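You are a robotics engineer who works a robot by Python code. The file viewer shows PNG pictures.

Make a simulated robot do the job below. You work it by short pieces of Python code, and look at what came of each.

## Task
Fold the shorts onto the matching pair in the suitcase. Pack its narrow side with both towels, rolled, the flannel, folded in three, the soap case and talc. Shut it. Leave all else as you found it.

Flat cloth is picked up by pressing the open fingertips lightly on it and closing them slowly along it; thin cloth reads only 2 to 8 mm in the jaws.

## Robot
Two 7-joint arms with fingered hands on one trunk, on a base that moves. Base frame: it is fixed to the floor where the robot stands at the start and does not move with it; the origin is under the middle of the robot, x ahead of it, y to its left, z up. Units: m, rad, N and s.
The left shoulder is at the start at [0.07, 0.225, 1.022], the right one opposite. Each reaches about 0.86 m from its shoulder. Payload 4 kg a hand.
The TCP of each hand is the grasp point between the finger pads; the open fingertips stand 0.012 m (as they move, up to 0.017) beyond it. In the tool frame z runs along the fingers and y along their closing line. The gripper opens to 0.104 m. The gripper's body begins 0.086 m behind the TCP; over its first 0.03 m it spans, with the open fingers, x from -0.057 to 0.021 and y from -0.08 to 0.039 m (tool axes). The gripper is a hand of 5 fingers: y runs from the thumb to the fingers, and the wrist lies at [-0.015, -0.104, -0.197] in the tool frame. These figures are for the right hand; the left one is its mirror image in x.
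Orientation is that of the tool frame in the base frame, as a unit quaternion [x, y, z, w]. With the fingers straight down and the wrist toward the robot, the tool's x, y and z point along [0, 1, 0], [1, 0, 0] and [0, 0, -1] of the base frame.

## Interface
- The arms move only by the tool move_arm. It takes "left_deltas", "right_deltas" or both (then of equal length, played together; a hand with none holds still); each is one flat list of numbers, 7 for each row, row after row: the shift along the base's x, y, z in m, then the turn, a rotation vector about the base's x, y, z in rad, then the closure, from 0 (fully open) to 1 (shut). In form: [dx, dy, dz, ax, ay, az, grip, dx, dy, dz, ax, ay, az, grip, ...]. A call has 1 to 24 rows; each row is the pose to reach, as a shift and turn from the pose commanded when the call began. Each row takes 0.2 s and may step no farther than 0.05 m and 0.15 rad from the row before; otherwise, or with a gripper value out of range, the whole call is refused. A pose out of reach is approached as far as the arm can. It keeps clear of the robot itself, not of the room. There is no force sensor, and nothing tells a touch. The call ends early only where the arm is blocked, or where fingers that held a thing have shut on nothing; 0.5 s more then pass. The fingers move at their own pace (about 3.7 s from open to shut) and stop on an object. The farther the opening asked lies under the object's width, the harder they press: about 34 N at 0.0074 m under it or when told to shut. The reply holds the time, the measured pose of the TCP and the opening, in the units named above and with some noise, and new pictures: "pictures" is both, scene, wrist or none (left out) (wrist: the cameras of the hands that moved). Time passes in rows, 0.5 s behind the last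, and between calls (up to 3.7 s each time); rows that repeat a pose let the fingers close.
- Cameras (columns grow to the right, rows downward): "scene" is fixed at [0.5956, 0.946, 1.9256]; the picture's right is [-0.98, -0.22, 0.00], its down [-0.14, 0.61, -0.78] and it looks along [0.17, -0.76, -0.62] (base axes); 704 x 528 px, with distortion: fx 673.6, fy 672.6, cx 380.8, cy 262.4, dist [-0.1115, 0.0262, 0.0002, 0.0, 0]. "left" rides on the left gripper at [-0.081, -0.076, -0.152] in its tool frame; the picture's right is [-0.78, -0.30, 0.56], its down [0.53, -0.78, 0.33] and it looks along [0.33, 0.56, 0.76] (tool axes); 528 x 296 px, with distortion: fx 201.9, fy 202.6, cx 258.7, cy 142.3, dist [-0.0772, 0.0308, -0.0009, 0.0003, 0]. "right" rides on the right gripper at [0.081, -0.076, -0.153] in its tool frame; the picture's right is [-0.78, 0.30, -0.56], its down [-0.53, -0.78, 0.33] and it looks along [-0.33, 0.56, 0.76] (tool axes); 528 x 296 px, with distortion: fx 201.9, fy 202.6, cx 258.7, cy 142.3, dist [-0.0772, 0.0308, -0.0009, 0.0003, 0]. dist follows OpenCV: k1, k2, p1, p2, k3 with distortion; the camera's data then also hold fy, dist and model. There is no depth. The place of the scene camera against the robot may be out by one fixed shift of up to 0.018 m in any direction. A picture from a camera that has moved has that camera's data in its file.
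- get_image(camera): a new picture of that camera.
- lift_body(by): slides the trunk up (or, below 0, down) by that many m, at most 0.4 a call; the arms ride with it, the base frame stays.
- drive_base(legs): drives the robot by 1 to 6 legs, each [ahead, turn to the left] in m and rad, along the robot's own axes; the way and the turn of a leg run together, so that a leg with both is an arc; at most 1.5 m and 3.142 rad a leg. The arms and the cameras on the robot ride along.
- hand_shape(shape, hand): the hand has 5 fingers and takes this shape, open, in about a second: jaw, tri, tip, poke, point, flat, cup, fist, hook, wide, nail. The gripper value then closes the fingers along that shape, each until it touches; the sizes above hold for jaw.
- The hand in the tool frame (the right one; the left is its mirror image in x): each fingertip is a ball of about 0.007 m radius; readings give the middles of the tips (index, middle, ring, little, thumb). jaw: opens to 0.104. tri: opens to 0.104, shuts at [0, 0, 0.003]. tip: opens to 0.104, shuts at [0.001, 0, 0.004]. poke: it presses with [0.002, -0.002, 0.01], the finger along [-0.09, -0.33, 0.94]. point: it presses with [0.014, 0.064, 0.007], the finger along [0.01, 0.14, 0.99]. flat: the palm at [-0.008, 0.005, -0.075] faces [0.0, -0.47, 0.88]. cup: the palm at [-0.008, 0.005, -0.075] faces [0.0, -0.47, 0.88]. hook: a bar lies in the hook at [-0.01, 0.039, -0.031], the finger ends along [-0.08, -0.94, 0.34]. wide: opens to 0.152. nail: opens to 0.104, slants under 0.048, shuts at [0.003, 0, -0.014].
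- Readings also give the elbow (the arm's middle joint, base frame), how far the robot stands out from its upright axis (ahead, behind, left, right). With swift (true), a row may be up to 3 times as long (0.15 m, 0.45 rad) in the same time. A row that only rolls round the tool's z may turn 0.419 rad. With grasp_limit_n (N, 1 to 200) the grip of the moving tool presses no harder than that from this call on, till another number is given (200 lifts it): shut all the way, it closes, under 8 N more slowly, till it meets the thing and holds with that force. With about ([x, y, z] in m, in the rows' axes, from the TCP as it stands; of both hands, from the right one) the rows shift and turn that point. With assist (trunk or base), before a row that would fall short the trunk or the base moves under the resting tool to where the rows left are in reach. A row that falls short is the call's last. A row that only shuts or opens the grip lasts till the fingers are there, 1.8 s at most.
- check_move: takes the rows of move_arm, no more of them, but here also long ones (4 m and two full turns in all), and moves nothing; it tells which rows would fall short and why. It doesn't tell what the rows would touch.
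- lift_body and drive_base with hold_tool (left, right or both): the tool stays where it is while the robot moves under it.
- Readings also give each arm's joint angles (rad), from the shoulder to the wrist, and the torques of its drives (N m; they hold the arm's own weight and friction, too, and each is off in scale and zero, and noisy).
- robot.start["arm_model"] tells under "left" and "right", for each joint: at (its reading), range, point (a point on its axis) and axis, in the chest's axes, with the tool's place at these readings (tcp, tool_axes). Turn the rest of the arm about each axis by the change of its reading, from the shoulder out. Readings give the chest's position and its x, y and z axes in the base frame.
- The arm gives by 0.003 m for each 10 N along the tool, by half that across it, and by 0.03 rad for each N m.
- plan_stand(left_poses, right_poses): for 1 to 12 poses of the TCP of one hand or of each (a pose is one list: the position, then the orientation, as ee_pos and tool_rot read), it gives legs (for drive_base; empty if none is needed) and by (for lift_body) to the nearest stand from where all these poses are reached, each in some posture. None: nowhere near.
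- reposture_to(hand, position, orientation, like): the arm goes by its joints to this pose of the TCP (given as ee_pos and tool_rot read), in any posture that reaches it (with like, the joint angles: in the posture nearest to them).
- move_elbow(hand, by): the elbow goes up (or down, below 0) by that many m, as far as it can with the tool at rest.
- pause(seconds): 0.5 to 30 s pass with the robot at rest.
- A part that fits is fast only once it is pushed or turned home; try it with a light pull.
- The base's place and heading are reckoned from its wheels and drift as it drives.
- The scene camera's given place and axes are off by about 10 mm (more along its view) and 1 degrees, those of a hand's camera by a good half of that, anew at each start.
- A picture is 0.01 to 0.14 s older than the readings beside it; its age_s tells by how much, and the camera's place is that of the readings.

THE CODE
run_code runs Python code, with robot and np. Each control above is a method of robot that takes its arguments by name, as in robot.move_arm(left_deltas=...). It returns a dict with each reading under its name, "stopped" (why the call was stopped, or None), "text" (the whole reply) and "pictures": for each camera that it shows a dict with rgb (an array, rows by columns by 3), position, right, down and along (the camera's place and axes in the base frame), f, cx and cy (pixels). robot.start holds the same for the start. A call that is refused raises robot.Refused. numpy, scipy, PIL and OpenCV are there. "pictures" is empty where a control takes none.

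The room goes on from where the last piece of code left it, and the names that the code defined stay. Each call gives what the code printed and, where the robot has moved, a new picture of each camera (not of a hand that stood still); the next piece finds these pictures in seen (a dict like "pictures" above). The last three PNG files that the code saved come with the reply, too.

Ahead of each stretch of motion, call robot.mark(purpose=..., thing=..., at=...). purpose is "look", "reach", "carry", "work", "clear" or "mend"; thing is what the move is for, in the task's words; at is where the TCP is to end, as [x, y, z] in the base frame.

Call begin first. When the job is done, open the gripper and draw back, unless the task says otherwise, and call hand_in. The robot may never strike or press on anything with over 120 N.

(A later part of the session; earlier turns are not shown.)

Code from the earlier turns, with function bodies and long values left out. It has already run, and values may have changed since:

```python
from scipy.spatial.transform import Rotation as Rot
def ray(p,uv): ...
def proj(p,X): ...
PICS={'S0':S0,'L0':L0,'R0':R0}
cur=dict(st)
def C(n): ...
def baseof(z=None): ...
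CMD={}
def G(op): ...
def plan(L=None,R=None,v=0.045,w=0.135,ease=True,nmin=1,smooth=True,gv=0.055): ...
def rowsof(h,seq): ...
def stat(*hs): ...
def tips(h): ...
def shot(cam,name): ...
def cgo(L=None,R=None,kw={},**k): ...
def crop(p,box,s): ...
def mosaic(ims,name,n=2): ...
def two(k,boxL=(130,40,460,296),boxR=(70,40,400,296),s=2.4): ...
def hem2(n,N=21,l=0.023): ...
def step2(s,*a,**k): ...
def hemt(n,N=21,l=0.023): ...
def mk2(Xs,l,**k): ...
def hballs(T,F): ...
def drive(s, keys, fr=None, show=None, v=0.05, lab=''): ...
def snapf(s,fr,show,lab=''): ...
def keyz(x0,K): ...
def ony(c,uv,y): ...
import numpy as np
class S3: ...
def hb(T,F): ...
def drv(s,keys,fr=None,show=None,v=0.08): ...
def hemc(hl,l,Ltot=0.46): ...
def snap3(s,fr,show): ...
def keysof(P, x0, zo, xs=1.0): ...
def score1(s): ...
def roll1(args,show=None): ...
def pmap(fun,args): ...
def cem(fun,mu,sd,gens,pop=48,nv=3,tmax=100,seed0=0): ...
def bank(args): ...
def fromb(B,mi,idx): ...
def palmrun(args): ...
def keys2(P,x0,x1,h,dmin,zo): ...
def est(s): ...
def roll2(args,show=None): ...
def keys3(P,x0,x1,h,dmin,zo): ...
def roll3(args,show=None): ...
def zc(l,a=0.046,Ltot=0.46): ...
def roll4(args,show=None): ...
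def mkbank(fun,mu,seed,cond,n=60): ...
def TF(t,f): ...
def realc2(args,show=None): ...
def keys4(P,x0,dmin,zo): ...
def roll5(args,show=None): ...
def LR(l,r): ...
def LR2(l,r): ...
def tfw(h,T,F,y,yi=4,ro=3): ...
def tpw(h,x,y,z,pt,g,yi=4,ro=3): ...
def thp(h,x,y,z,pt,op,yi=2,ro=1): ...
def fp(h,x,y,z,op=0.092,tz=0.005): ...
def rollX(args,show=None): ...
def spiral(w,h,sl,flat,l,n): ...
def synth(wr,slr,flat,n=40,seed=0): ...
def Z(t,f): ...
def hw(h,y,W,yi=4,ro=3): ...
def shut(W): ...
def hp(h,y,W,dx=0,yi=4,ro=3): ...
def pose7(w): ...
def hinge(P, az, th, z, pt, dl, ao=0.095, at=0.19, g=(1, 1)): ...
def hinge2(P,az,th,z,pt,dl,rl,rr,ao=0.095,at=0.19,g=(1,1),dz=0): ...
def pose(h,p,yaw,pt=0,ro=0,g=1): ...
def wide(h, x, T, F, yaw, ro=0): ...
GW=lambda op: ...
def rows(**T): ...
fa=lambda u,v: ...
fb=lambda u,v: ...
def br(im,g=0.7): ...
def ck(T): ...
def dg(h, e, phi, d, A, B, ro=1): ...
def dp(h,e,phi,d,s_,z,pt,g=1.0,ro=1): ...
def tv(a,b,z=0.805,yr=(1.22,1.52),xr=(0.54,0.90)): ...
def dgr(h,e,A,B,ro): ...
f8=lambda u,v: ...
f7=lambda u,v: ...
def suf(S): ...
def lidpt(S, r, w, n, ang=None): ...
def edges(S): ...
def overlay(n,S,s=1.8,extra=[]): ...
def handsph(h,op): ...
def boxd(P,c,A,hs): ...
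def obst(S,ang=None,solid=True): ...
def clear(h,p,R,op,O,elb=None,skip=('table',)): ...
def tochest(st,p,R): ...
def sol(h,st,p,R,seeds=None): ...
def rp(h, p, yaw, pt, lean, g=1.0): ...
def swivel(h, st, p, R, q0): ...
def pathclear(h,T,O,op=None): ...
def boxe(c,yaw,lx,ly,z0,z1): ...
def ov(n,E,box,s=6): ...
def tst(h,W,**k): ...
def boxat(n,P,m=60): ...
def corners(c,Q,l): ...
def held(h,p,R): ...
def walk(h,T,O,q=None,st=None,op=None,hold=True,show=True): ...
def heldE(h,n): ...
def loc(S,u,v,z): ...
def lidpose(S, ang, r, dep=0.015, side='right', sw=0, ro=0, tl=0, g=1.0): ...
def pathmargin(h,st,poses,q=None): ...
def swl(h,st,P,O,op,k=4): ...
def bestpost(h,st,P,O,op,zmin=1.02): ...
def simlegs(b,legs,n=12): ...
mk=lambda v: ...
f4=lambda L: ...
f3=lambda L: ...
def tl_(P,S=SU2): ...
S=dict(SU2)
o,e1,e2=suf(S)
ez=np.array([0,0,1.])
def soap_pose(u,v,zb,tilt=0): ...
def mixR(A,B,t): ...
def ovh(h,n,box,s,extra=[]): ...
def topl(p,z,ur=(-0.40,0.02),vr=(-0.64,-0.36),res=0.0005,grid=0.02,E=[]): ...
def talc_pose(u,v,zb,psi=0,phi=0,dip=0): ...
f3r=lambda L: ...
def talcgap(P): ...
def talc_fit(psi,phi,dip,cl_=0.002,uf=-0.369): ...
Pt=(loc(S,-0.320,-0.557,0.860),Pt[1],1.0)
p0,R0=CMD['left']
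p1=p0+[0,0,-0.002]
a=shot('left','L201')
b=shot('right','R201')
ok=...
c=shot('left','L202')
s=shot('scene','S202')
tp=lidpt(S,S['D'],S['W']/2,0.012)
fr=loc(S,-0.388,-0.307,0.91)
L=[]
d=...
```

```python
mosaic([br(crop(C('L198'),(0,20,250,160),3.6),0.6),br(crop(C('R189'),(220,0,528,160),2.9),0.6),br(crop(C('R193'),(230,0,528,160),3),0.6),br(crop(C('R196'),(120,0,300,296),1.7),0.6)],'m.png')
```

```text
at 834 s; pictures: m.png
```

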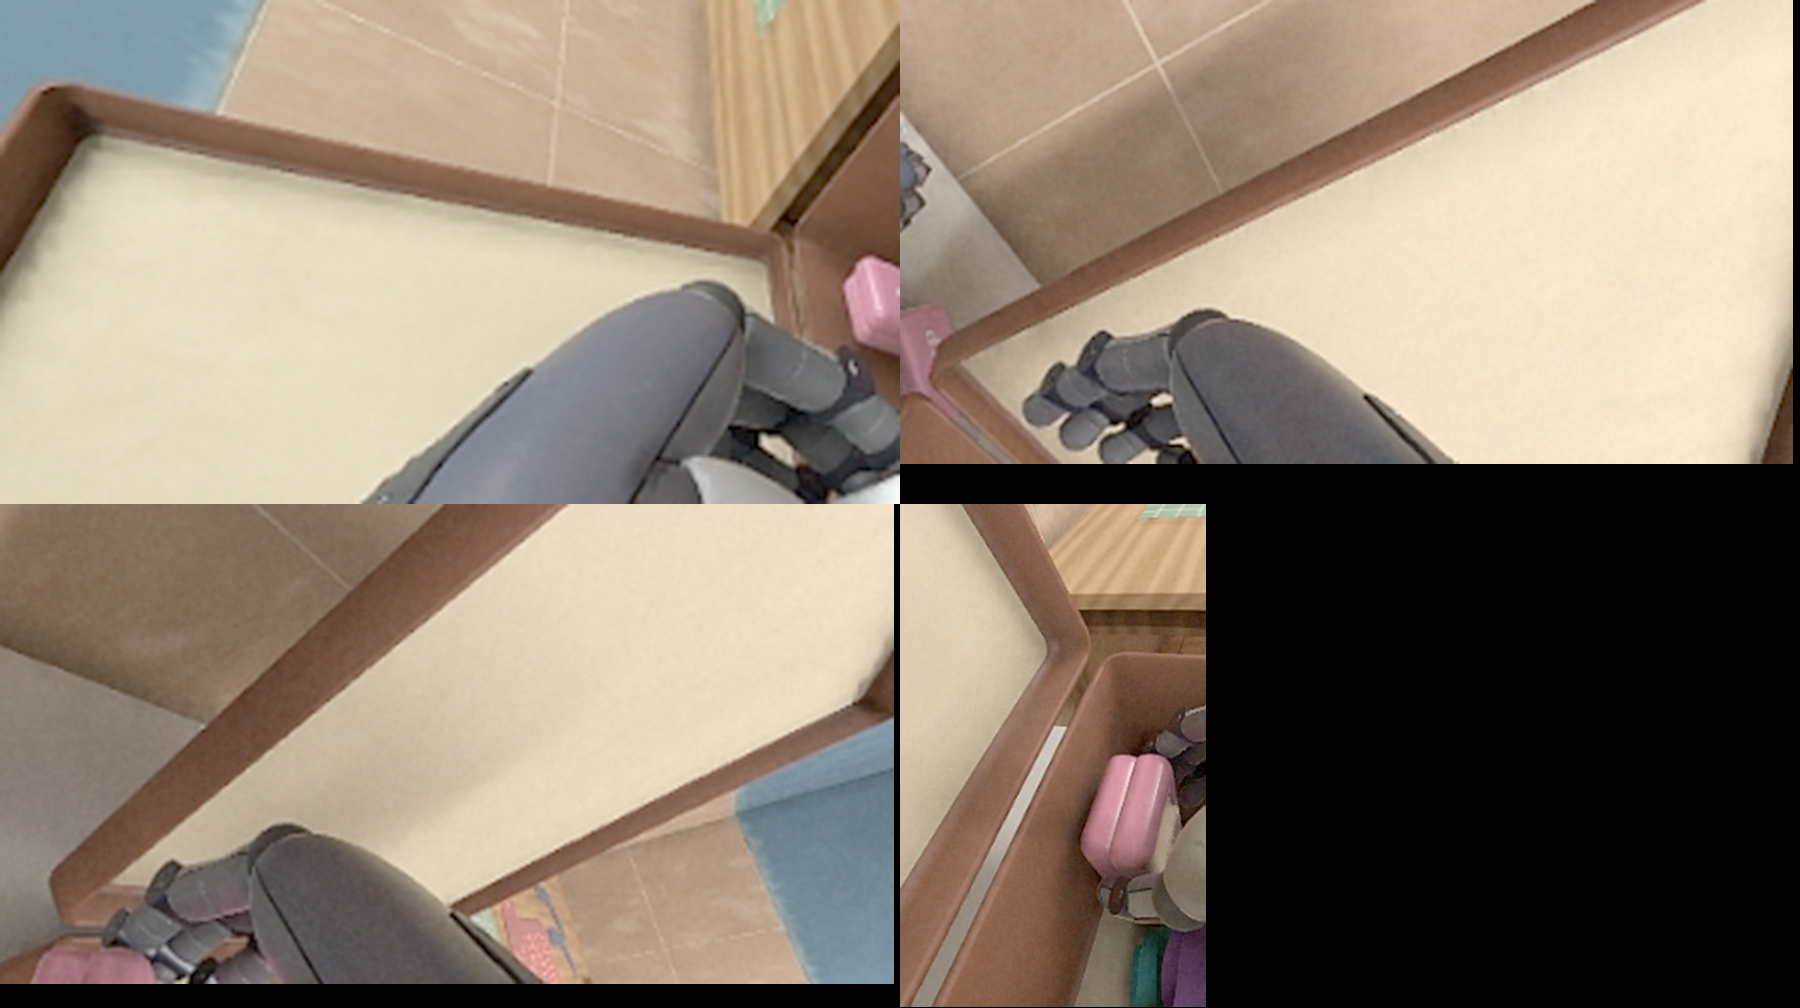

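```python
from scipy.optimize import least_squares
def px(L,off,org,s): return (np.array(L,float)-off+0.5)/s-0.5+org
A_=lambda L:px(L,(0,0),(0,20),3.6);B_=lambda L:px(L,(900,0),(220,0),2.9);C_=lambda L:px(L,(0,504),(230,0),3);D_=lambda L:px(L,(900,504),(120,0),1.7)
obs=[('L198','R','rim',A_([(100,92),(400,158),(700,220),(760,232)])),('L198','R','pan',A_([(130,140),(400,193),(740,256)])),('L198','T','rim',A_([(20,102),(0,128)])),('L198','T','pan',A_([(75,150),(0,275)])),
('R189','L','back',B_([(1040,285),(1300,153),(1595,0)])),('R189','L','rimin',B_([(1000,340),(1350,172),(1705,0)])),('R189','T','pan',B_([(1790,370),(1762,460)])),
('R193','L','back',C_([(60,866),(250,688),(445,504)])),('R193','L','rimin',C_([(150,850),(350,678),(560,504)])),('R193','R','rim',C_([(480,908),(700,805),(880,718)])),('R193','R','pan',C_([(455,903),(700,780),(855,703)])),
('R196','R','rim',D_([(1027,504),(1060,575),(1083,622)])),('R196','R','pan',D_([(965,504),(1010,580),(1043,635)])),('R196','H','pan',D_([(1040,668),(975,775),(900,890)])),('R196','H','rim',D_([(1075,685),(990,835),(900,995)])),('R196','X','x',D_([(1058,730),(990,865),(925,1000)])),('R194','X','x',f4([(250,5),(450,38),(668,70)])),
('L198','X','x',f3([(728,670),(745,760),(765,880)]))]
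def resid(x,pr=False):
    uh,zh,ang,D,t,vr,vl,du,dv,r0,n0=x;a=np.radians(ang);d=-np.cos(a)*e1+np.sin(a)*ez;nn=np.sin(a)*e1+np.cos(a)*ez;H=o+uh*e1+zh*ez;out=[];w=0.006
    for n,side,kind,uv in obs:
        p=C(n);pos=np.array(p['position'])-((du*e1+dv*e2) if n in('R189','R193') else 0)
        ins={'rim':0.001,'pan':w,'back':0.002,'rimin':w,'x':0}[kind];hn=n0+{'rim':0.001,'pan':t-w,'back':t-0.002,'rimin':0,'x':0}[kind]
        if side=='R':P0,dd=H+(vr+ins)*e2+hn*nn,d
        if side=='L':P0,dd=H+(vl-ins)*e2+hn*nn,d
        if side=='T':P0,dd=H+(r0+D-ins)*d+hn*nn,e2
        if side=='H':P0,dd=H+(r0+ins)*d+hn*nn,e2
        if side=='X':P0,dd=H,e2
        N=np.cross(dd,P0-pos);N/=np.linalg.norm(N);r=ray(p,uv);e=(r@N)/np.linalg.norm(r,axis=1)*202;out+=list(e)
        if pr:print(n,side,kind,e.round(1))
    return np.r_[out,du/0.004,dv/0.004,(vr+0.614)/0.004,(vl-0.0)/0.004,(r0-uh)/0.002,n0/0.002,(D-0.382)/0.003]
f=least_squares(resid,[0.003,0.923,105,0.385,0.03,-0.615,0,0,0,0.003,0]);print(dict(zip('uh zh ang D t vr vl du dv r0 n0'.split(),f.x.round(4))));resid(f.x,True);print(np.sqrt(np.diag(np.linalg.inv(f.jac.T@f.jac))).round(4))
```

```text
{'uh': np.float64(0.0033), 'zh': np.float64(0.928), 'ang': np.float64(102.6799), 'D': np.float64(0.3817), 't': np.float64(0.0292), 'vr': np.float64(-0.6146), 'vl': np.float64(0.0028), 'du': np.float64(0.0055), 'dv': np.float64(0.0021), 'r0': np.float64(0.0052), 'n0': np.float64(-0.0004)}
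L198 R rim [0.5 0.9 1.4 1.3]
L198 R pan [0.8 1.1 1.4]
L198 T rim [-0.7 -0.8]
L198 T pan [0.6 0.8]
R189 L back [ 0.3 -0.6 -1. ]
R189 L rimin [ 1.2  0.5 -0.2]
R189 T pan [ 0.2 -0. ]
R193 L back [-0.4 -1.  -1. ]
R193 L rimin [0.5 1.4 0.8]
R193 R rim [ 0.9 -0.5  0.2]
R193 R pan [-0.1 -0.9 -0.6]
R196 R rim [-2.9 -1.3 -0.6]
R196 R pan [-0.1  0.7  1.2]
R196 H pan [-0.2  1.1 -0.6]
R196 H rim [ 2.3 -0.2 -2.4]
R196 X x [-0.3 -0.4  0.4]
R194 X x [0.7 0.4 0.3]
L198 X x [-0.1  0.3 -0.1]
[0.0015 0.002  0.2474 0.002  0.0006 0.0018 0.0028 0.0016 0.0029 0.0015 0.0017]
at 834 s; pictures: none, as the robot has not moved
```

```python
LM=dict(uh=0.003,zh=0.927,ang=102.7,t=0.029,vl=0.002)
S['top']=0.927;S['t']=0.029;S['ang']=102.7;S['gap']=0.003;OB=obst(S)
def lp(ang,r=0.33,dep=0.018,n=0.0145,sw=0,tl=15,g=1.0):
    a=np.radians(ang);d=-np.cos(a)*e1+np.sin(a)*ez;nn=np.sin(a)*e1+np.cos(a)*ez
    p=o+LM['uh']*e1+LM['zh']*ez+r*d+n*nn+(LM['vl']-dep)*e2
    z=-e2;R=np.c_[np.cross(nn,z),nn,z]@Rot.from_euler('x',tl,degrees=True).as_matrix()
    return (p,Rot.from_rotvec(nn*np.radians(-sw)).as_matrix()@R,g)
p,R,_=lp(4,sw=-15);print(p,R.T.round(2),p+R@[0.015,-0.104,-0.197])
rpark=rp('right',(0.56,-0.21,0.98),-12,0,0,G(0.07))
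def chkrows(L,R=None):
    k=dict(left_deltas=rowsof('left',L))
    if R is not None:k['right_deltas']=rowsof('right',R)
    t=robot.check_move(**k)['text'];return 'OK' if 'every row is in reach' in t else t[:230]
for r_,sw0,sw1,tl0 in [(0.33,0,0,15),(0.33,0,0,5),(0.33,-15,-15,10),(0.33,10,-10,10),(0.30,0,0,10),(0.33,-15,0,10)]:
    pre=lp(102.7,r_,-0.07,0.01,sw0,tl0)
    ap=[(np.array([0.72,0.36,1.12]),mixR(CMD['left'][1],pre[1],0.4),0.5),(np.array([0.90,0.60,1.21]),mixR(CMD['left'][1],pre[1],0.8),0.5),pre]
    arc=[lp(a_,r_,sw=sw0+(sw1-sw0)*f_,tl=tl0+(15-tl0)*f_) for a_,f_ in zip(np.linspace(102.7,4,12),np.linspace(0,1,12))]
    out=[lp(2,r_,-0.05,sw=sw1)]
    m=pathmargin('left',tuple(baseof()),ap+arc+out,np.array(cur['left_joint angles']))
    print(r_,sw0,sw1,tl0,chkrows(ap+arc+out),m and (round(m[0],2),m[1][[3,8,-2]].round(2).tolist(),m[2][-2].round(2)))
```

```text
[0.6297 0.5573 0.9645] [[ 0.98  0.17 -0.07]
 [ 0.11 -0.26  0.96]
 [ 0.14 -0.95 -0.28]] [0.6047 0.7742 0.918 ]
0.33 0 0 15 OK (np.float64(0.06), [[0.72, 0.75, 1.15], [0.51, 0.86, 1.05], [0.36, 0.7, 0.91]], array([-0.42,  0.22,  0.71,  1.86,  2.42, -1.8 , -1.32]))
0.33 0 0 5 OK (np.float64(0.03), [[0.69, 0.78, 1.14], [0.5, 0.85, 1.02], [0.36, 0.69, 0.9]], array([-0.4 ,  0.19,  0.73,  1.86,  2.4 , -1.83, -1.29]))
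0.33 -15 -15 10 OK (np.float64(0.09), [[0.72, 0.74, 1.17], [0.51, 0.84, 1.03], [0.34, 0.62, 0.89]], array([-0.38, -0.04,  0.94,  1.97,  2.27, -1.81, -1.25]))
0.33 10 -10 10 OK (np.float64(0.03), [[0.69, 0.78, 1.12], [0.5, 0.86, 1.05], [0.32, 0.69, 0.92]], array([-0.52,  0.16,  0.75,  1.93,  2.4 , -1.68, -1.39]))
0.3 0 0 10 OK (np.float64(0.03), [[0.69, 0.78, 1.13], [0.51, 0.86, 1.04], [0.38, 0.72, 0.91]], array([-0.39,  0.33,  0.62,  1.79,  2.45, -1.73, -1.38]))
0.33 -15 0 10 OK (np.float64(0.03), [[0.72, 0.74, 1.17], [0.51, 0.84, 1.02], [0.37, 0.66, 0.89]], array([-0.33,  0.12,  0.8 ,  1.86,  2.35, -1.9 , -1.21]))
at 834 s; pictures: scene
```

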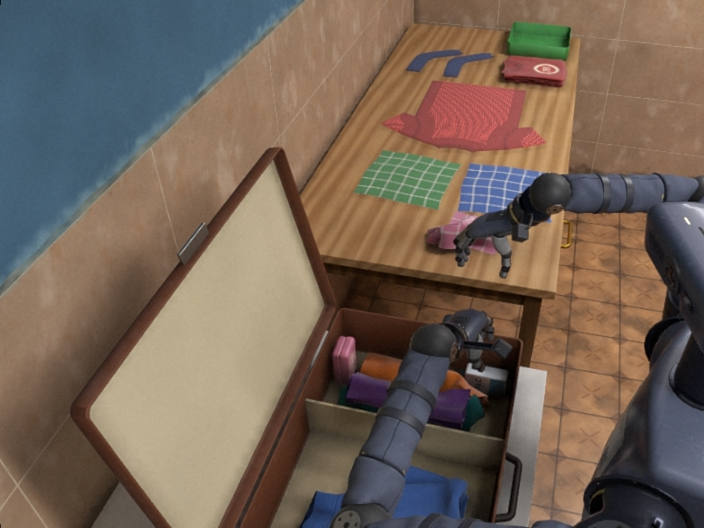

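```python
SW,TL,RR=-8,14,0.33
pre=lp(102.7,RR,-0.06,0.012,SW,TL,G(0.075))
Lw=[(np.array([0.72,0.33,1.10]),mixR(CMD['left'][1],pre[1],0.35),G(0.06)),(np.array([0.89,0.58,1.20]),mixR(CMD['left'][1],pre[1],0.78),G(0.07)),pre]
pr_,Rr_=CMD['right']
Rw=[(pr_+(rpark[0]-pr_)*f_+[0,0,h_],mixR(Rr_,rpark[1],f_),G(0.07)) for f_,h_ in((0.45,0.015),(0.85,0.005),(1,0))]
T=plan(L=Lw,R=Rw,v=0.045,w=0.13);walk('left',T,OB,hold=False);print(pathclear('right',T,OB));print(ck(T)['text'][:200])
arc=[lp(a_,RR,sw=SW,tl=TL,g=G(0.038)) for a_ in np.linspace(102.7,4,12)]
q=walk('left',T,OB,hold=False,show=False);walk('left',arc,{k:OB[k] for k in('case','table')},q=q,hold=False)
```

```text
[0.602 0.087 0.996] 0.65 1.81 [0.74 0.53 1.07] {'case': 0.05, 'lid': 0.199, 'wall': 0.48, 'table': 0.177} 
[0.618 0.126 1.013] 0.6 1.92 [0.74 0.58 1.07] {'case': 0.066, 'lid': 0.201, 'wall': 0.481, 'table': 0.193} 
[0.635 0.164 1.03 ] 0.52 2.0 [0.74 0.62 1.07] {'case': 0.082, 'lid': 0.209, 'wall': 0.479, 'table': 0.209} 
[0.653 0.201 1.046] 0.46 2.05 [0.73 0.66 1.08] {'case': 0.098, 'lid': 0.207, 'wall': 0.465, 'table': 0.225} 
[0.671 0.239 1.062] 0.43 2.09 [0.72 0.71 1.08] {'case': 0.114, 'lid': 0.192, 'wall': 0.452, 'table': 0.239} 
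[0.69  0.276 1.077] 0.42 2.1 [0.7  0.74 1.09] {'case': 0.13, 'lid': 0.177, 'wall': 0.439, 'table': 0.248} 
[0.71  0.313 1.093] 0.43 2.08 [0.68 0.78 1.1 ] {'case': 0.145, 'lid': 0.161, 'wall': 0.424, 'table': 0.259} 
[0.731 0.35  1.108] 0.46 2.05 [0.66 0.8  1.12] {'case': 0.161, 'lid': 0.146, 'wall': 0.406, 'table': 0.271} 
[0.749 0.388 1.121] 0.51 2.01 [0.64 0.83 1.13] {'case': 0.173, 'lid': 0.133, 'wall': 0.391, 'table': 0.287} 
[0.768 0.426 1.134] 0.38 1.94 [0.62 0.85 1.15] {'case': 0.182, 'lid': 0.121, 'wall': 0.378, 'table': 0.306} 
[0.787 0.465 1.146] 0.24 1.87 [0.6  0.86 1.17] {'case': 0.191, 'lid': 0.109, 'wall': 0.364, 'table': 0.318} 
[0.808 0.502 1.159] 0.13 1.77 [0.59 0.87 1.19] {'case': 0.2, 'lid': 0.098, 'wall': 0.35, 'table': 0.327} 
[0.832 0.537 1.173] 0.08 1.65 [0.59 0.87 1.19] {'case': 0.209, 'lid': 0.086, 'wall': 0.333, 'table': 0.336} 
[0.862 0.567 1.187] 0.11 1.51 [0.59 0.87 1.19] {'case': 0.22, 'lid': 0.071, 'wall': 0.312, 'table': 0.34} 
[0.898 0.582 1.203] 0.23 1.36 [0.61 0.86 1.17] {'case': 0.234, 'lid': 0.06, 'wall': 0.284, 'table': 0.322} 
[0.94  0.589 1.218] 0.38 1.18 [0.64 0.83 1.16] {'case': 0.247, 'lid': 0.044, 'wall': 0.251, 'table': 0.31} 
[0.983 0.594 1.23 ] 0.5 0.97 [0.68 0.8  1.16] {'case': 0.264, 'lid': 0.028, 'wall': 0.213, 'table': 0.313} 
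[1.026 0.596 1.241] 0.49 0.69 [0.71 0.76 1.18] {'case': 0.275, 'lid': 0.036, 'wall': 0.171, 'table': 0.333} 
[1.048 0.597 1.246] 0.44 0.49 [0.73 0.74 1.2 ] {'case': 0.279, 'lid': 0.046, 'wall': 0.149, 'table': 0.354} 
{'case': 0.123, 'lid': 0.259, 'wall': 0.53, 'table': 0.232}
every row is in reach
left fingertips at the last pose, as now bent (base frame): [[1.076, 0.582, 1.244], [1.072, 0.585, 1.228], [1.072, 0.591, 1.211], [1.074, 0.604, 1.197], [1.016, 0.605, 1.254]]
ri
[1.043 0.519 1.246] 0.67 0.84 [0.72 0.75 1.17] {'case': 0.256, 'table': 0.323} 
[0.992 0.523 1.255] 0.57 1.2 [0.68 0.8  1.15] {'case': 0.272, 'table': 0.304} 
[0.941 0.528 1.257] 0.4 1.47 [0.63 0.84 1.15] {'case': 0.285, 'table': 0.304} 
[0.89  0.533 1.25 ] 0.04 1.69 [0.58 0.88 1.18] {'case': 0.284, 'table': 0.339} 
[0.84  0.538 1.236] 0.31 1.88 [0.54 0.87 1.11] {'case': 0.276, 'table': 0.261} 
[0.794 0.542 1.214] 0.42 2.03 [0.51 0.86 1.05] {'case': 0.253, 'table': 0.206} 
[0.751 0.546 1.185] 0.37 2.14 [0.46 0.83 1.  ] {'case': 0.22, 'table': 0.167} 
[0.714 0.549 1.15 ] 0.31 2.2 [0.42 0.8  0.96] {'case': 0.186, 'table': 0.15} 
[0.682 0.552 1.109] 0.31 2.2 [0.38 0.75 0.93] {'case': 0.152, 'table': 0.14} 
[0.657 0.555 1.064] 0.36 2.15 [0.36 0.72 0.92] {'case': 0.105, 'table': 0.124} 
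[0.64  0.556 1.015] 0.4 2.05 [0.34 0.68 0.91] {'case': 0.054, 'table': 0.098} 
[0.63  0.557 0.964] 0.22 1.91 [0.34 0.66 0.9 ] {'case': 0.004, 'table': 0.064}
at 834 s; pictures: scene
```

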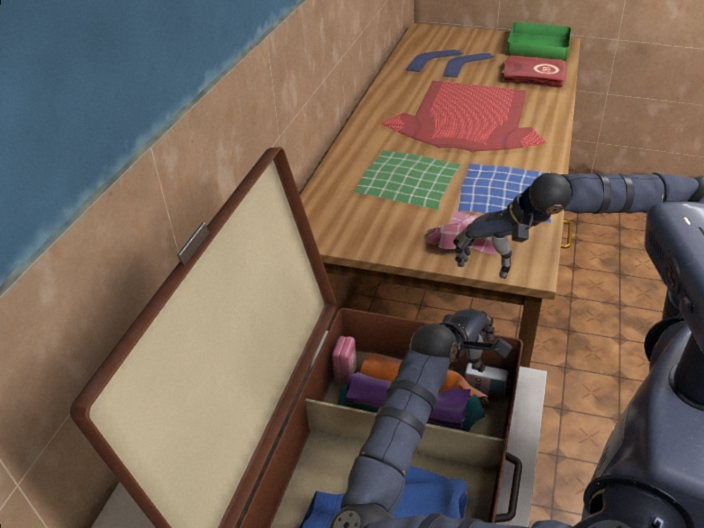

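```python
Lw[1]=(np.array([0.89,0.59,1.20]),Lw[1][1],Lw[1][2])
robot.mark(purpose='reach',thing='suitcase lid',at=lp(102.7,RR)[0].round(3).tolist())
ok=cgo(L=Lw,R=Rw,v=0.045,w=0.13);print(ok);stat()
a,b=two(203,(0,0,528,296),(0,0,528,296),1.7);s=shot('scene','S203')
mosaic([overlay('L203',S,1.8),br(crop(s,(270,290,560,528),2.3),0.7)],'m2.png')
```

```text
True
left pos [1.0481 0.5968 1.246 ] err [ 0.5  0.2 -0.3] rot [-0.003  0.002 -0.001] open 0.0762 q [1.468, 0.918, -0.691, 0.485, 2.162, -1.567, 0.443] tq [17.96, -0.01, 4.31, 3.48, 1.39, 0.33, 0.05] elb [0.727, 0.74, 1.199]
right pos [ 0.56   -0.2087  0.9806] err [0.  1.3 0.6] rot [ 0.     0.003 -0.002] open 0.0694 q [1.3, 1.669, -1.407, 1.918, 1.478, -0.824, 0.136] tq [5.65, 4.04, 5.07, 0.85, -0.06, 0.87, 0.01] elb [0.151, -0.148, 1.212]
t 839.5 chest [0.2941, 0.392, 1.2055]
at 840 s; pictures: scene, right, left, m.png, m2.png
```

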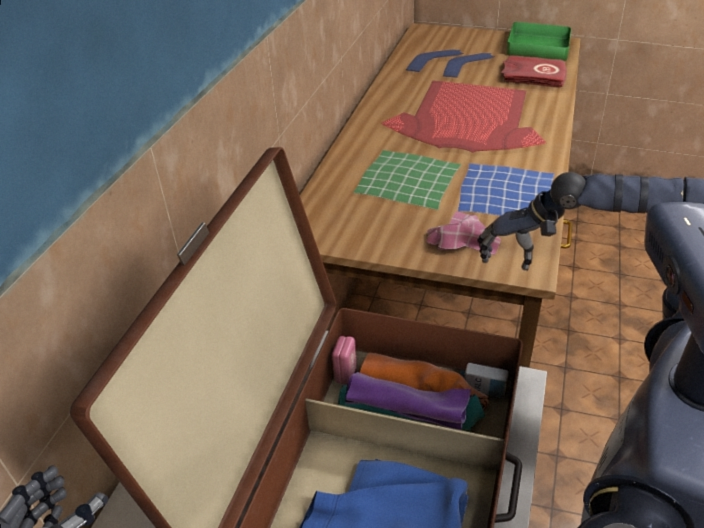

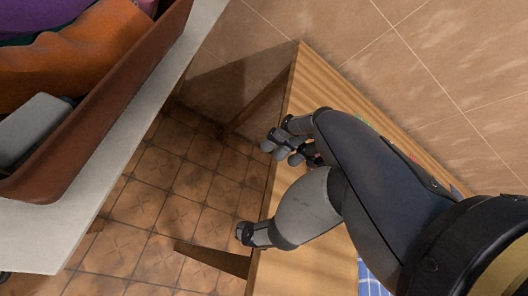

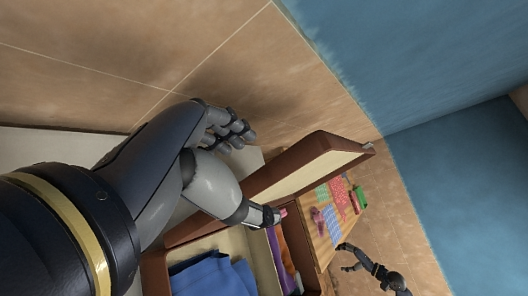

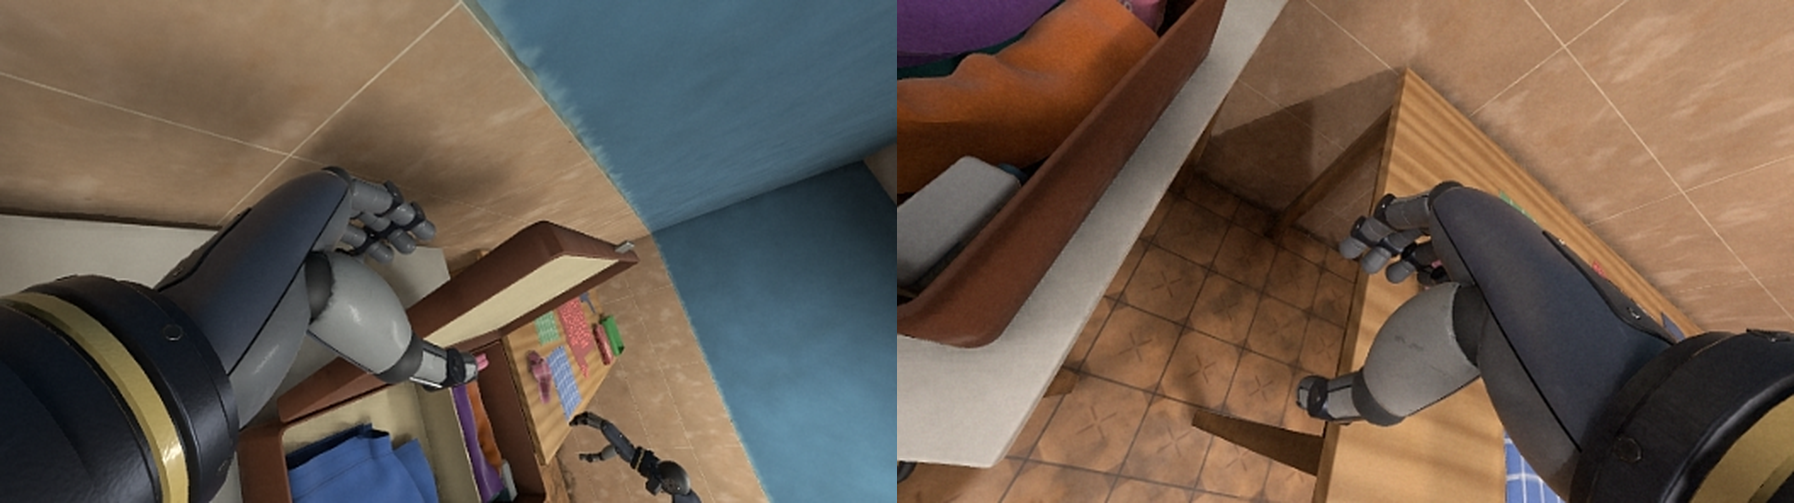

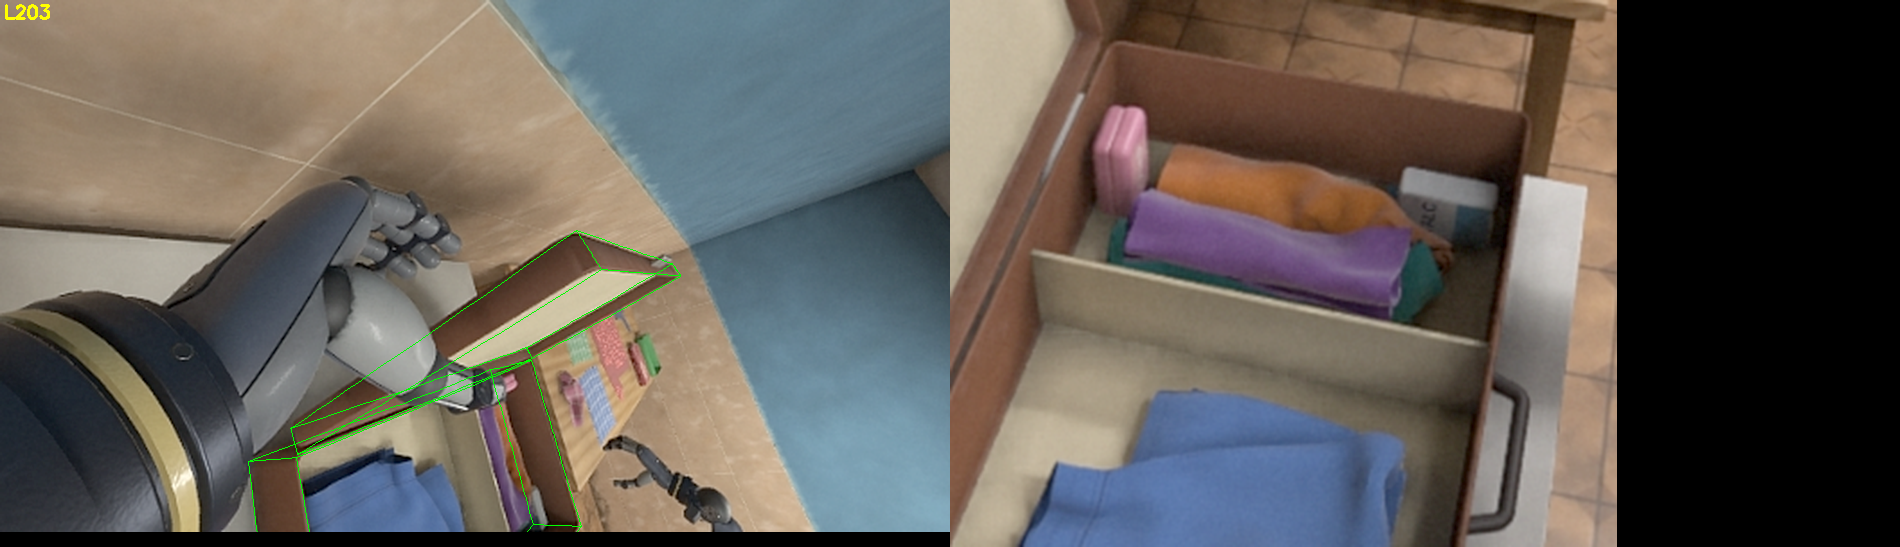

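```python
g38=G(0.038)
ok=cgo(L=[lp(102.7,RR,-0.01,0.0135,SW,TL,G(0.066)),lp(102.7,RR,0.014,0.0145,SW,TL,G(0.054)),lp(102.7,RR,0.019,0.0145,SW,TL,g38)],v=0.022,kw=dict(grasp_limit_n=25));print(ok);stat('left');print(cur['left_fingertips'])
a=shot('left','L204');s=shot('scene','S204')
mosaic([br(crop(a,(150,80,400,260),4),0.6),br(crop(s,(20,380,200,528),4.8),0.7)],'m.png')
```

```text
True
left pos [1.0429 0.5187 1.2453] err [ 0.2  1.  -0.4] rot [-0.003 -0.001 -0.001] open 0.0387 q [1.319, 0.942, -0.698, 0.845, 2.218, -1.319, 0.606] tq [17.7, 1.45, 5.37, 3.5, 1.39, 0.42, 0.08] elb [0.72, 0.748, 1.17]
t 842.1 chest [0.2943, 0.3919, 1.2057]
[[-0.0062, 0.026, 0.0045], [0.011, 0.0256, 0.0042], [0.0281, 0.0265, -0.0004], [0.0434, 0.03, -0.0118], [-0.0003, -0.0268, 0.0029]]
at 842 s; pictures: scene, left, m.png
```

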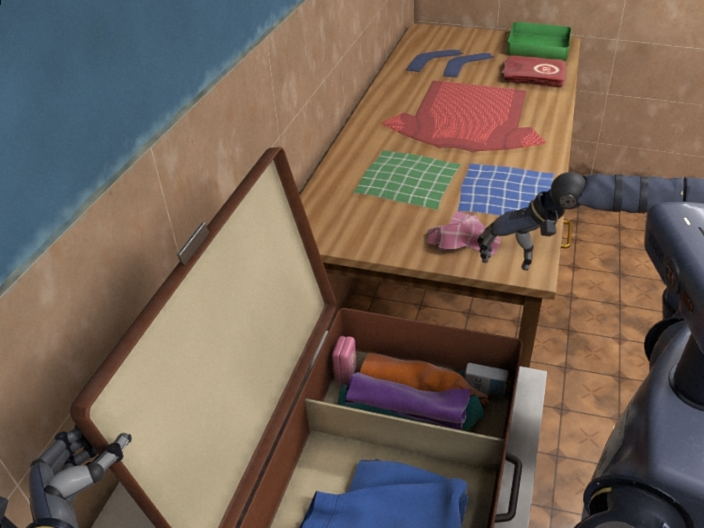

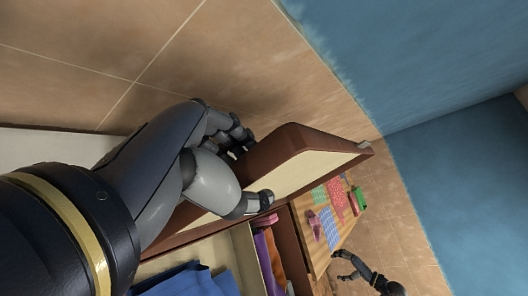

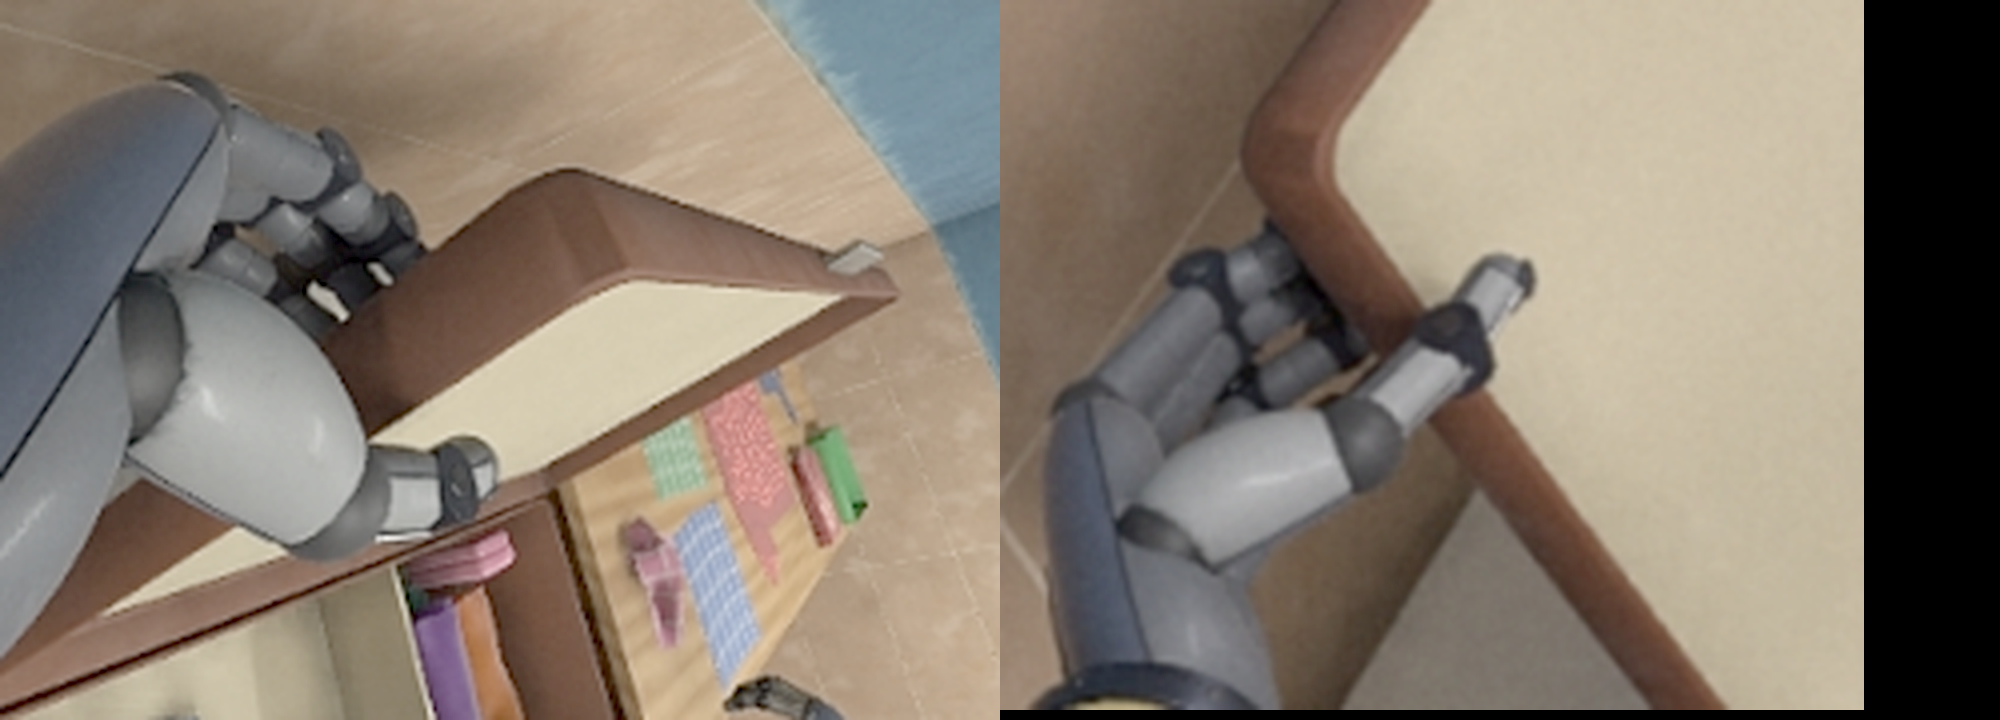

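```python
def arcrows(a0,a1,step=5.0,dep=0.019):
    n=int(np.ceil(abs(a1-a0)/step))+1;w=np.ones(n);w[0]=w[-1]=0.5;u=np.cumsum(w)/w.sum()
    return [lp(a0+(a1-a0)*x,RR,dep,0.0145,SW,TL,g38) for x in u]
print(chkrows(arcrows(102.7,8)))
robot.mark(purpose='work',thing='suitcase lid',at=lp(4,RR)[0].round(3).tolist())
ok=rows(L=arcrows(102.7,62));print(ok);stat('left');print(cur['left_fingertips'])
a=shot('left','L205');s=shot('scene','S205')
S2=dict(S);S2['ang']=62
mosaic([br(crop(a,(150,80,400,260),4),0.6),overlay('L205',S2,1.8)],'m.png')
```

```text
OK
True
left pos [0.8147 0.54   1.2246] err [-0.2  1.  -0.6] rot [0.005 0.003 0.004] open 0.0394 q [-0.253, 1.093, 0.686, 1.974, 2.428, -0.869, 0.14] tq [5.23, 8.07, 6.52, 2.03, 0.99, 0.76, 0.08] elb [0.527, 0.864, 1.065]
t 845.0 chest [0.2938, 0.392, 1.2051]
[[-0.0062, 0.026, 0.0045], [0.011, 0.0256, 0.0042], [0.0281, 0.0265, -0.0004], [0.0434, 0.03, -0.0118], [-0.0004, -0.0278, 0.0031]]
at 845 s; pictures: scene, left, m.png
```

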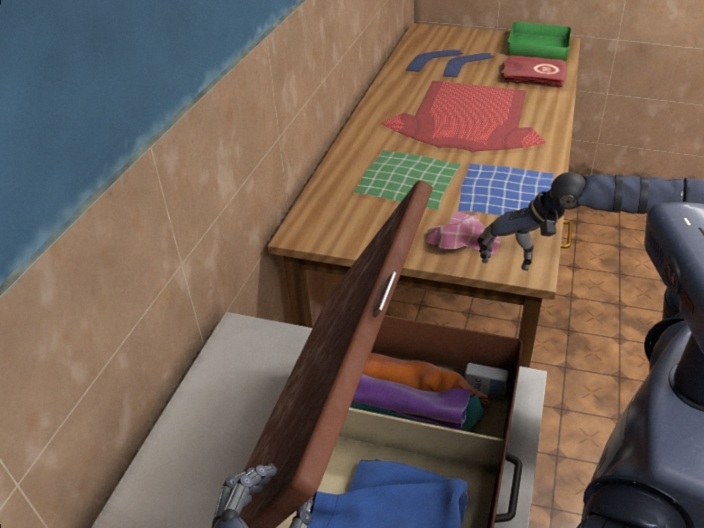

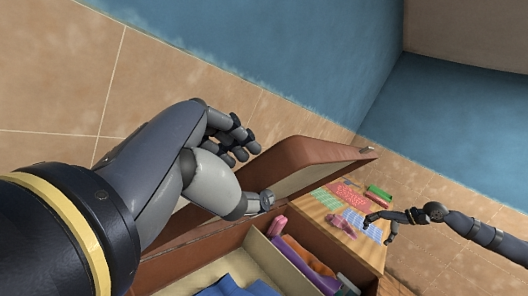

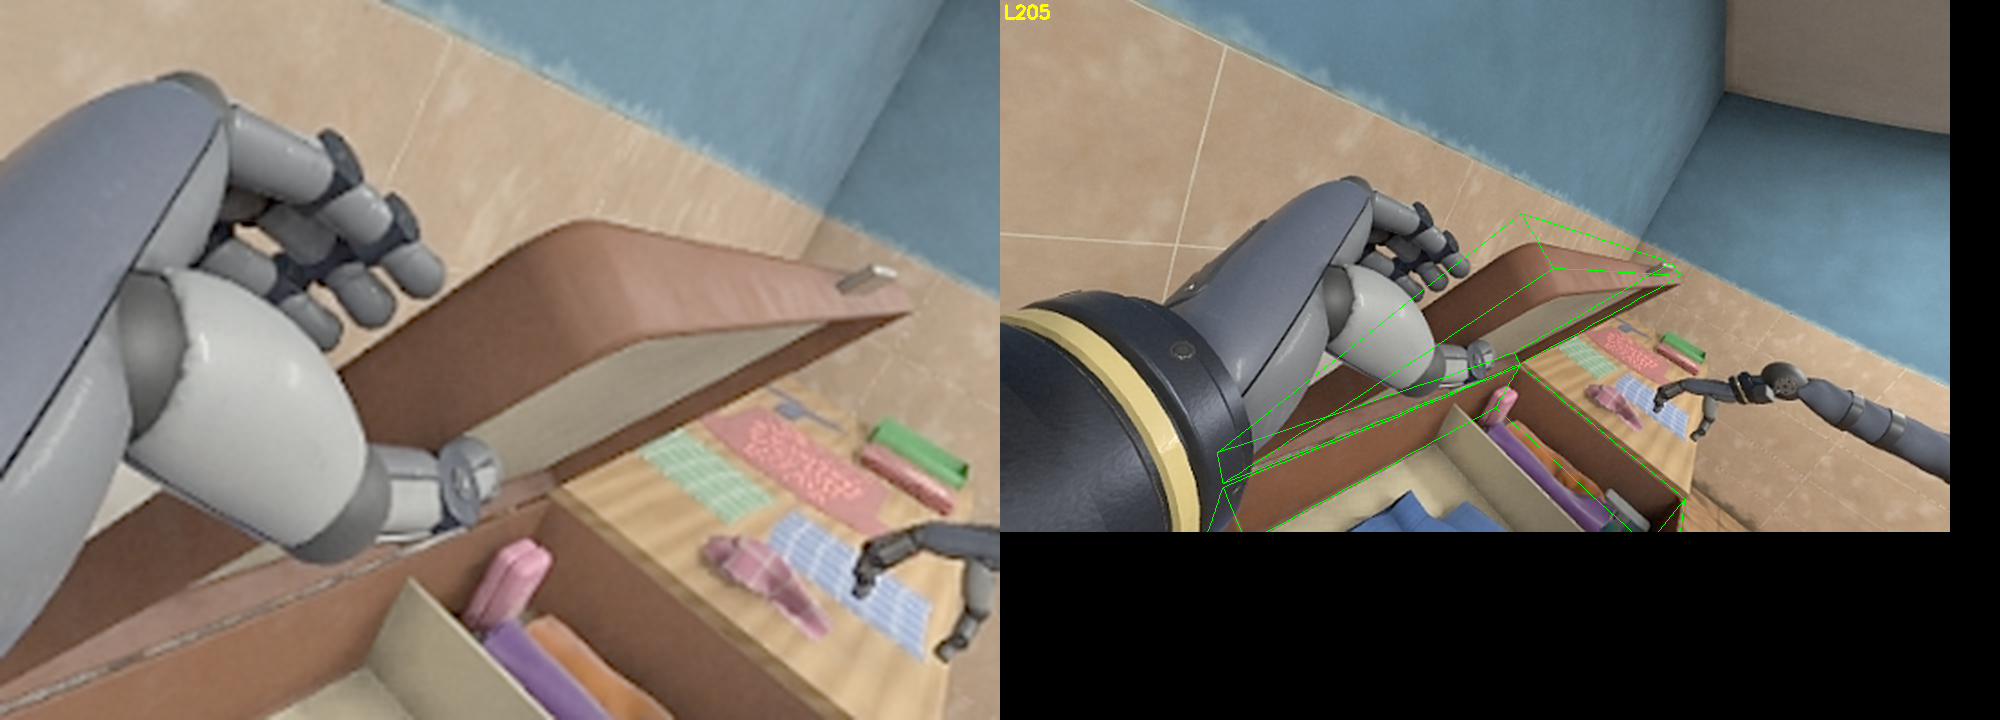

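```python
A_rows=arcrows(62,5.8,4.5);print(chkrows(A_rows))
ok=rows(L=A_rows);print(ok);stat('left');print(cur['left_fingertips'])
a=shot('left','L206');b=shot('right','R206')
mosaic([br(crop(a,(170,110,390,270),4.5),0.55),br(crop(b,(0,0,300,240),3),0.6)],'m.png')
```

```text
OK
True
left pos [0.6307 0.5568 0.9746] err [-0.3  0.7 -0.2] rot [-0.007 -0.004  0.003] open 0.0389 q [-0.503, 0.166, 0.752, 1.946, 2.428, -1.679, -1.332] tq [-2.52, 2.74, 3.1, 5.11, 1.89, 0.35, 0.32] elb [0.33, 0.692, 0.914]
t 848.3 chest [0.2942, 0.3919, 1.2045]
[[-0.0062, 0.026, 0.0045], [0.011, 0.0256, 0.0042], [0.0281, 0.0265, -0.0004], [0.0434, 0.03, -0.0118], [-0.0006, -0.0272, 0.0031]]
at 848 s; pictures: scene, left, m.png
```

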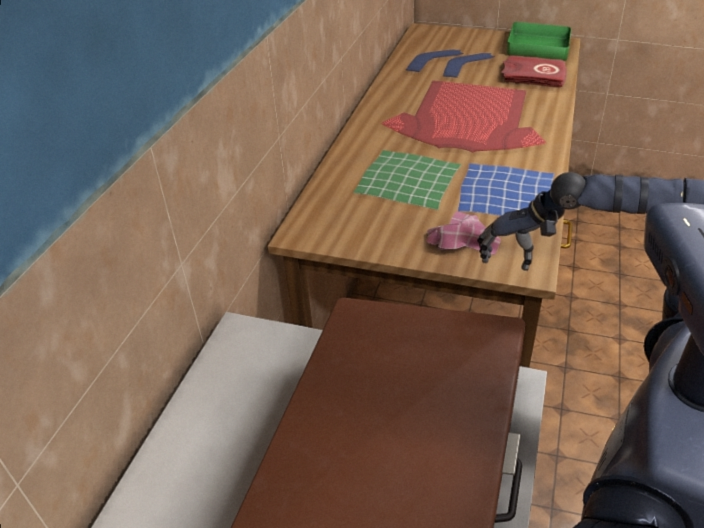

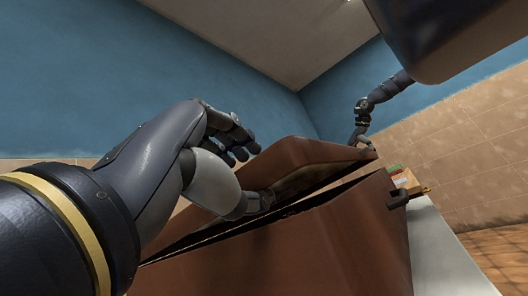

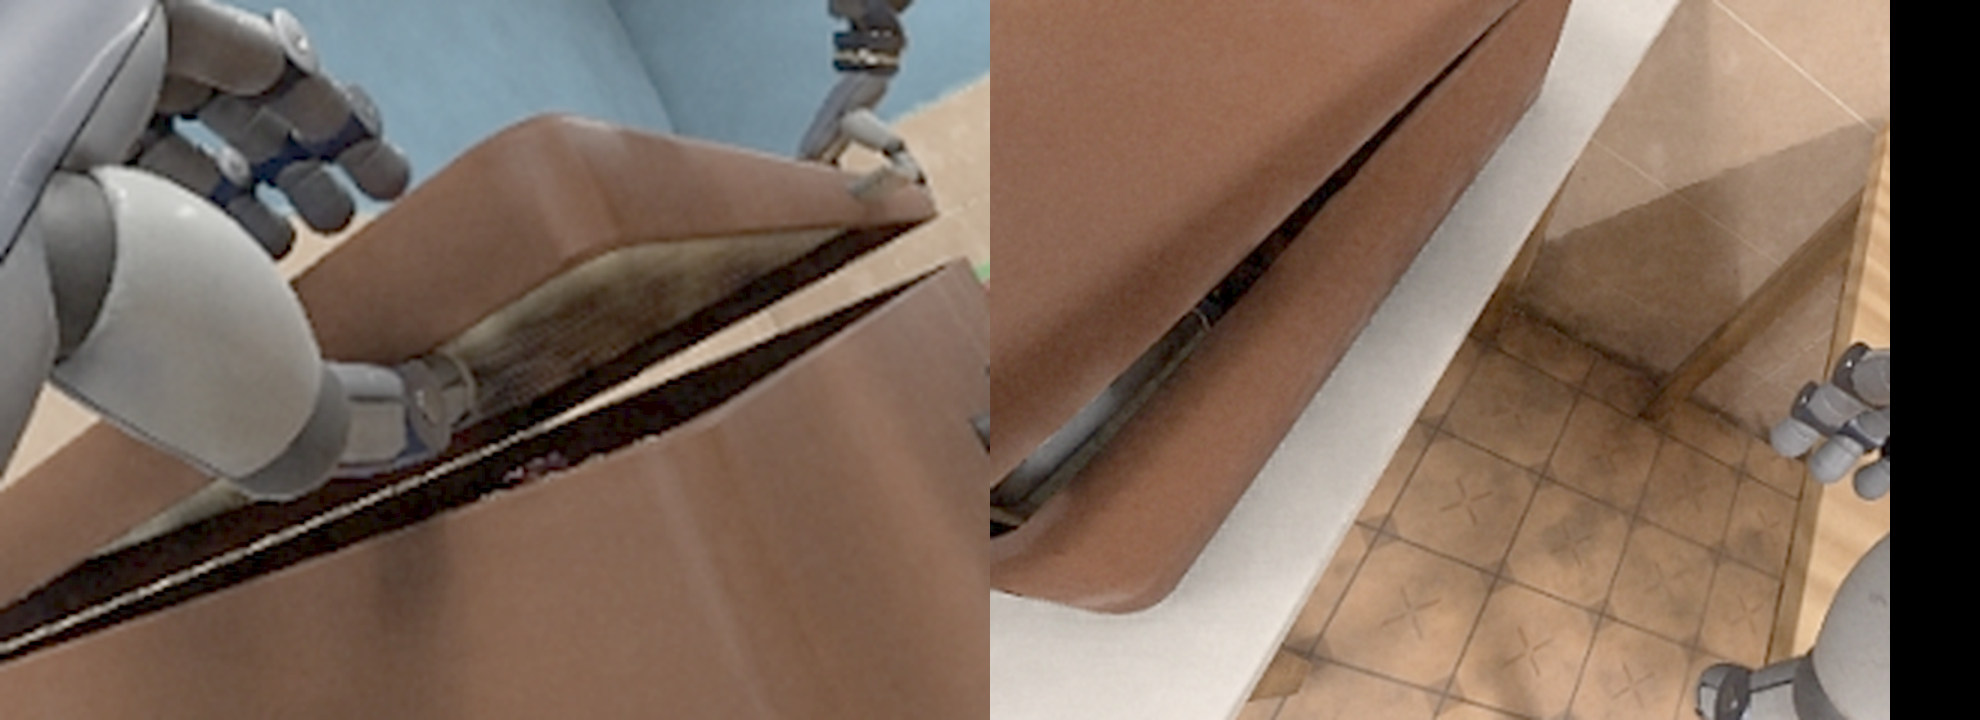

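```python
Lc=C('L206');g_=lambda L:px(L,(0,0),(170,110),4.5)
def onv(p,uv,v):
    d=ray(p,uv);P=np.array(p['position']);t=(v-(P-o)@e2)/(d@e2);return P+d*t[:,None]
print('case rim',tl_(onv(Lc,g_([(0,662),(200,595),(440,513),(600,455)]),0.001)).tolist())
print('lid rim',tl_(onv(Lc,g_([(90,557),(215,482),(440,348),(530,285)]),0.001)).tolist())
print('lid top',tl_(onv(Lc,g_([(20,462),(300,275),(490,138)]),0.0)).tolist())
print('thumb',tl_(onv(Lc,g_([(425,452),(400,365),(380,472),(270,498)]),0.003)).tolist())
print(tl_(tips('left')),tl_(Lc['position']))
```

```text
case rim [[-0.164, 0.001, 0.925], [-0.257, 0.001, 0.925], [-0.329, 0.001, 0.925], [-0.364, 0.001, 0.926]]
lid rim [[-0.219, 0.001, 0.942], [-0.272, 0.001, 0.947], [-0.342, 0.001, 0.953], [-0.365, 0.001, 0.956]]
lid top [[-0.196, 0.0, 0.973], [-0.315, 0.0, 0.979], [-0.368, -0.0, 0.983]]
thumb [[-0.332, 0.003, 0.936], [-0.334, 0.003, 0.953], [-0.32, 0.003, 0.936], [-0.29, 0.003, 0.939]]
[[-0.326 -0.028  0.999]
 [-0.31  -0.025  0.997]
 [-0.293 -0.018  0.998]
 [-0.279 -0.006  1.002]
 [-0.328 -0.013  0.948]] [[-0.438  0.145  0.936]]
at 848 s; pictures: none, as the robot has not moved
```

```python
p0,R0=CMD['left']
seq=[(0.002,-0.004),(0.005,-0.008),(0.008,-0.011),(0.011,-0.0135),(0.014,-0.015),(0.016,-0.016),(0.018,-0.017),(0.0195,-0.0182),(0.021,-0.0195),(0.023,-0.0205),(0.027,-0.021),(0.034,-0.021)]
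ok=rows(L=[(p0+dv*e2+dz*ez,R0,g38) for dv,dz in seq]);print(ok);stat('left');print(cur['left_fingertips'])
a=shot('left','L207');b=shot('right','R207')
mosaic([br(crop(a,(170,110,430,270),4.2),0.55),br(crop(b,(0,0,280,240),2.8),0.6)],'m.png')
```

```text
True
left pos [0.6341 0.5913 0.9535] err [-0.   1.3 -0.3] rot [-0.005 -0.001  0.003] open 0.0387 q [-0.527, 0.253, 0.752, 1.803, 2.487, -1.738, -1.419] tq [-3.81, 3.55, 3.3, 4.55, 1.4, 0.12, 0.19] elb [0.337, 0.719, 0.925]
t 851.2 chest [0.2938, 0.392, 1.2054]
[[-0.0062, 0.026, 0.0045], [0.011, 0.0256, 0.0042], [0.0281, 0.0265, -0.0004], [0.0434, 0.03, -0.0118], [0.0006, -0.0267, 0.0032]]
at 851 s; pictures: scene, left
```

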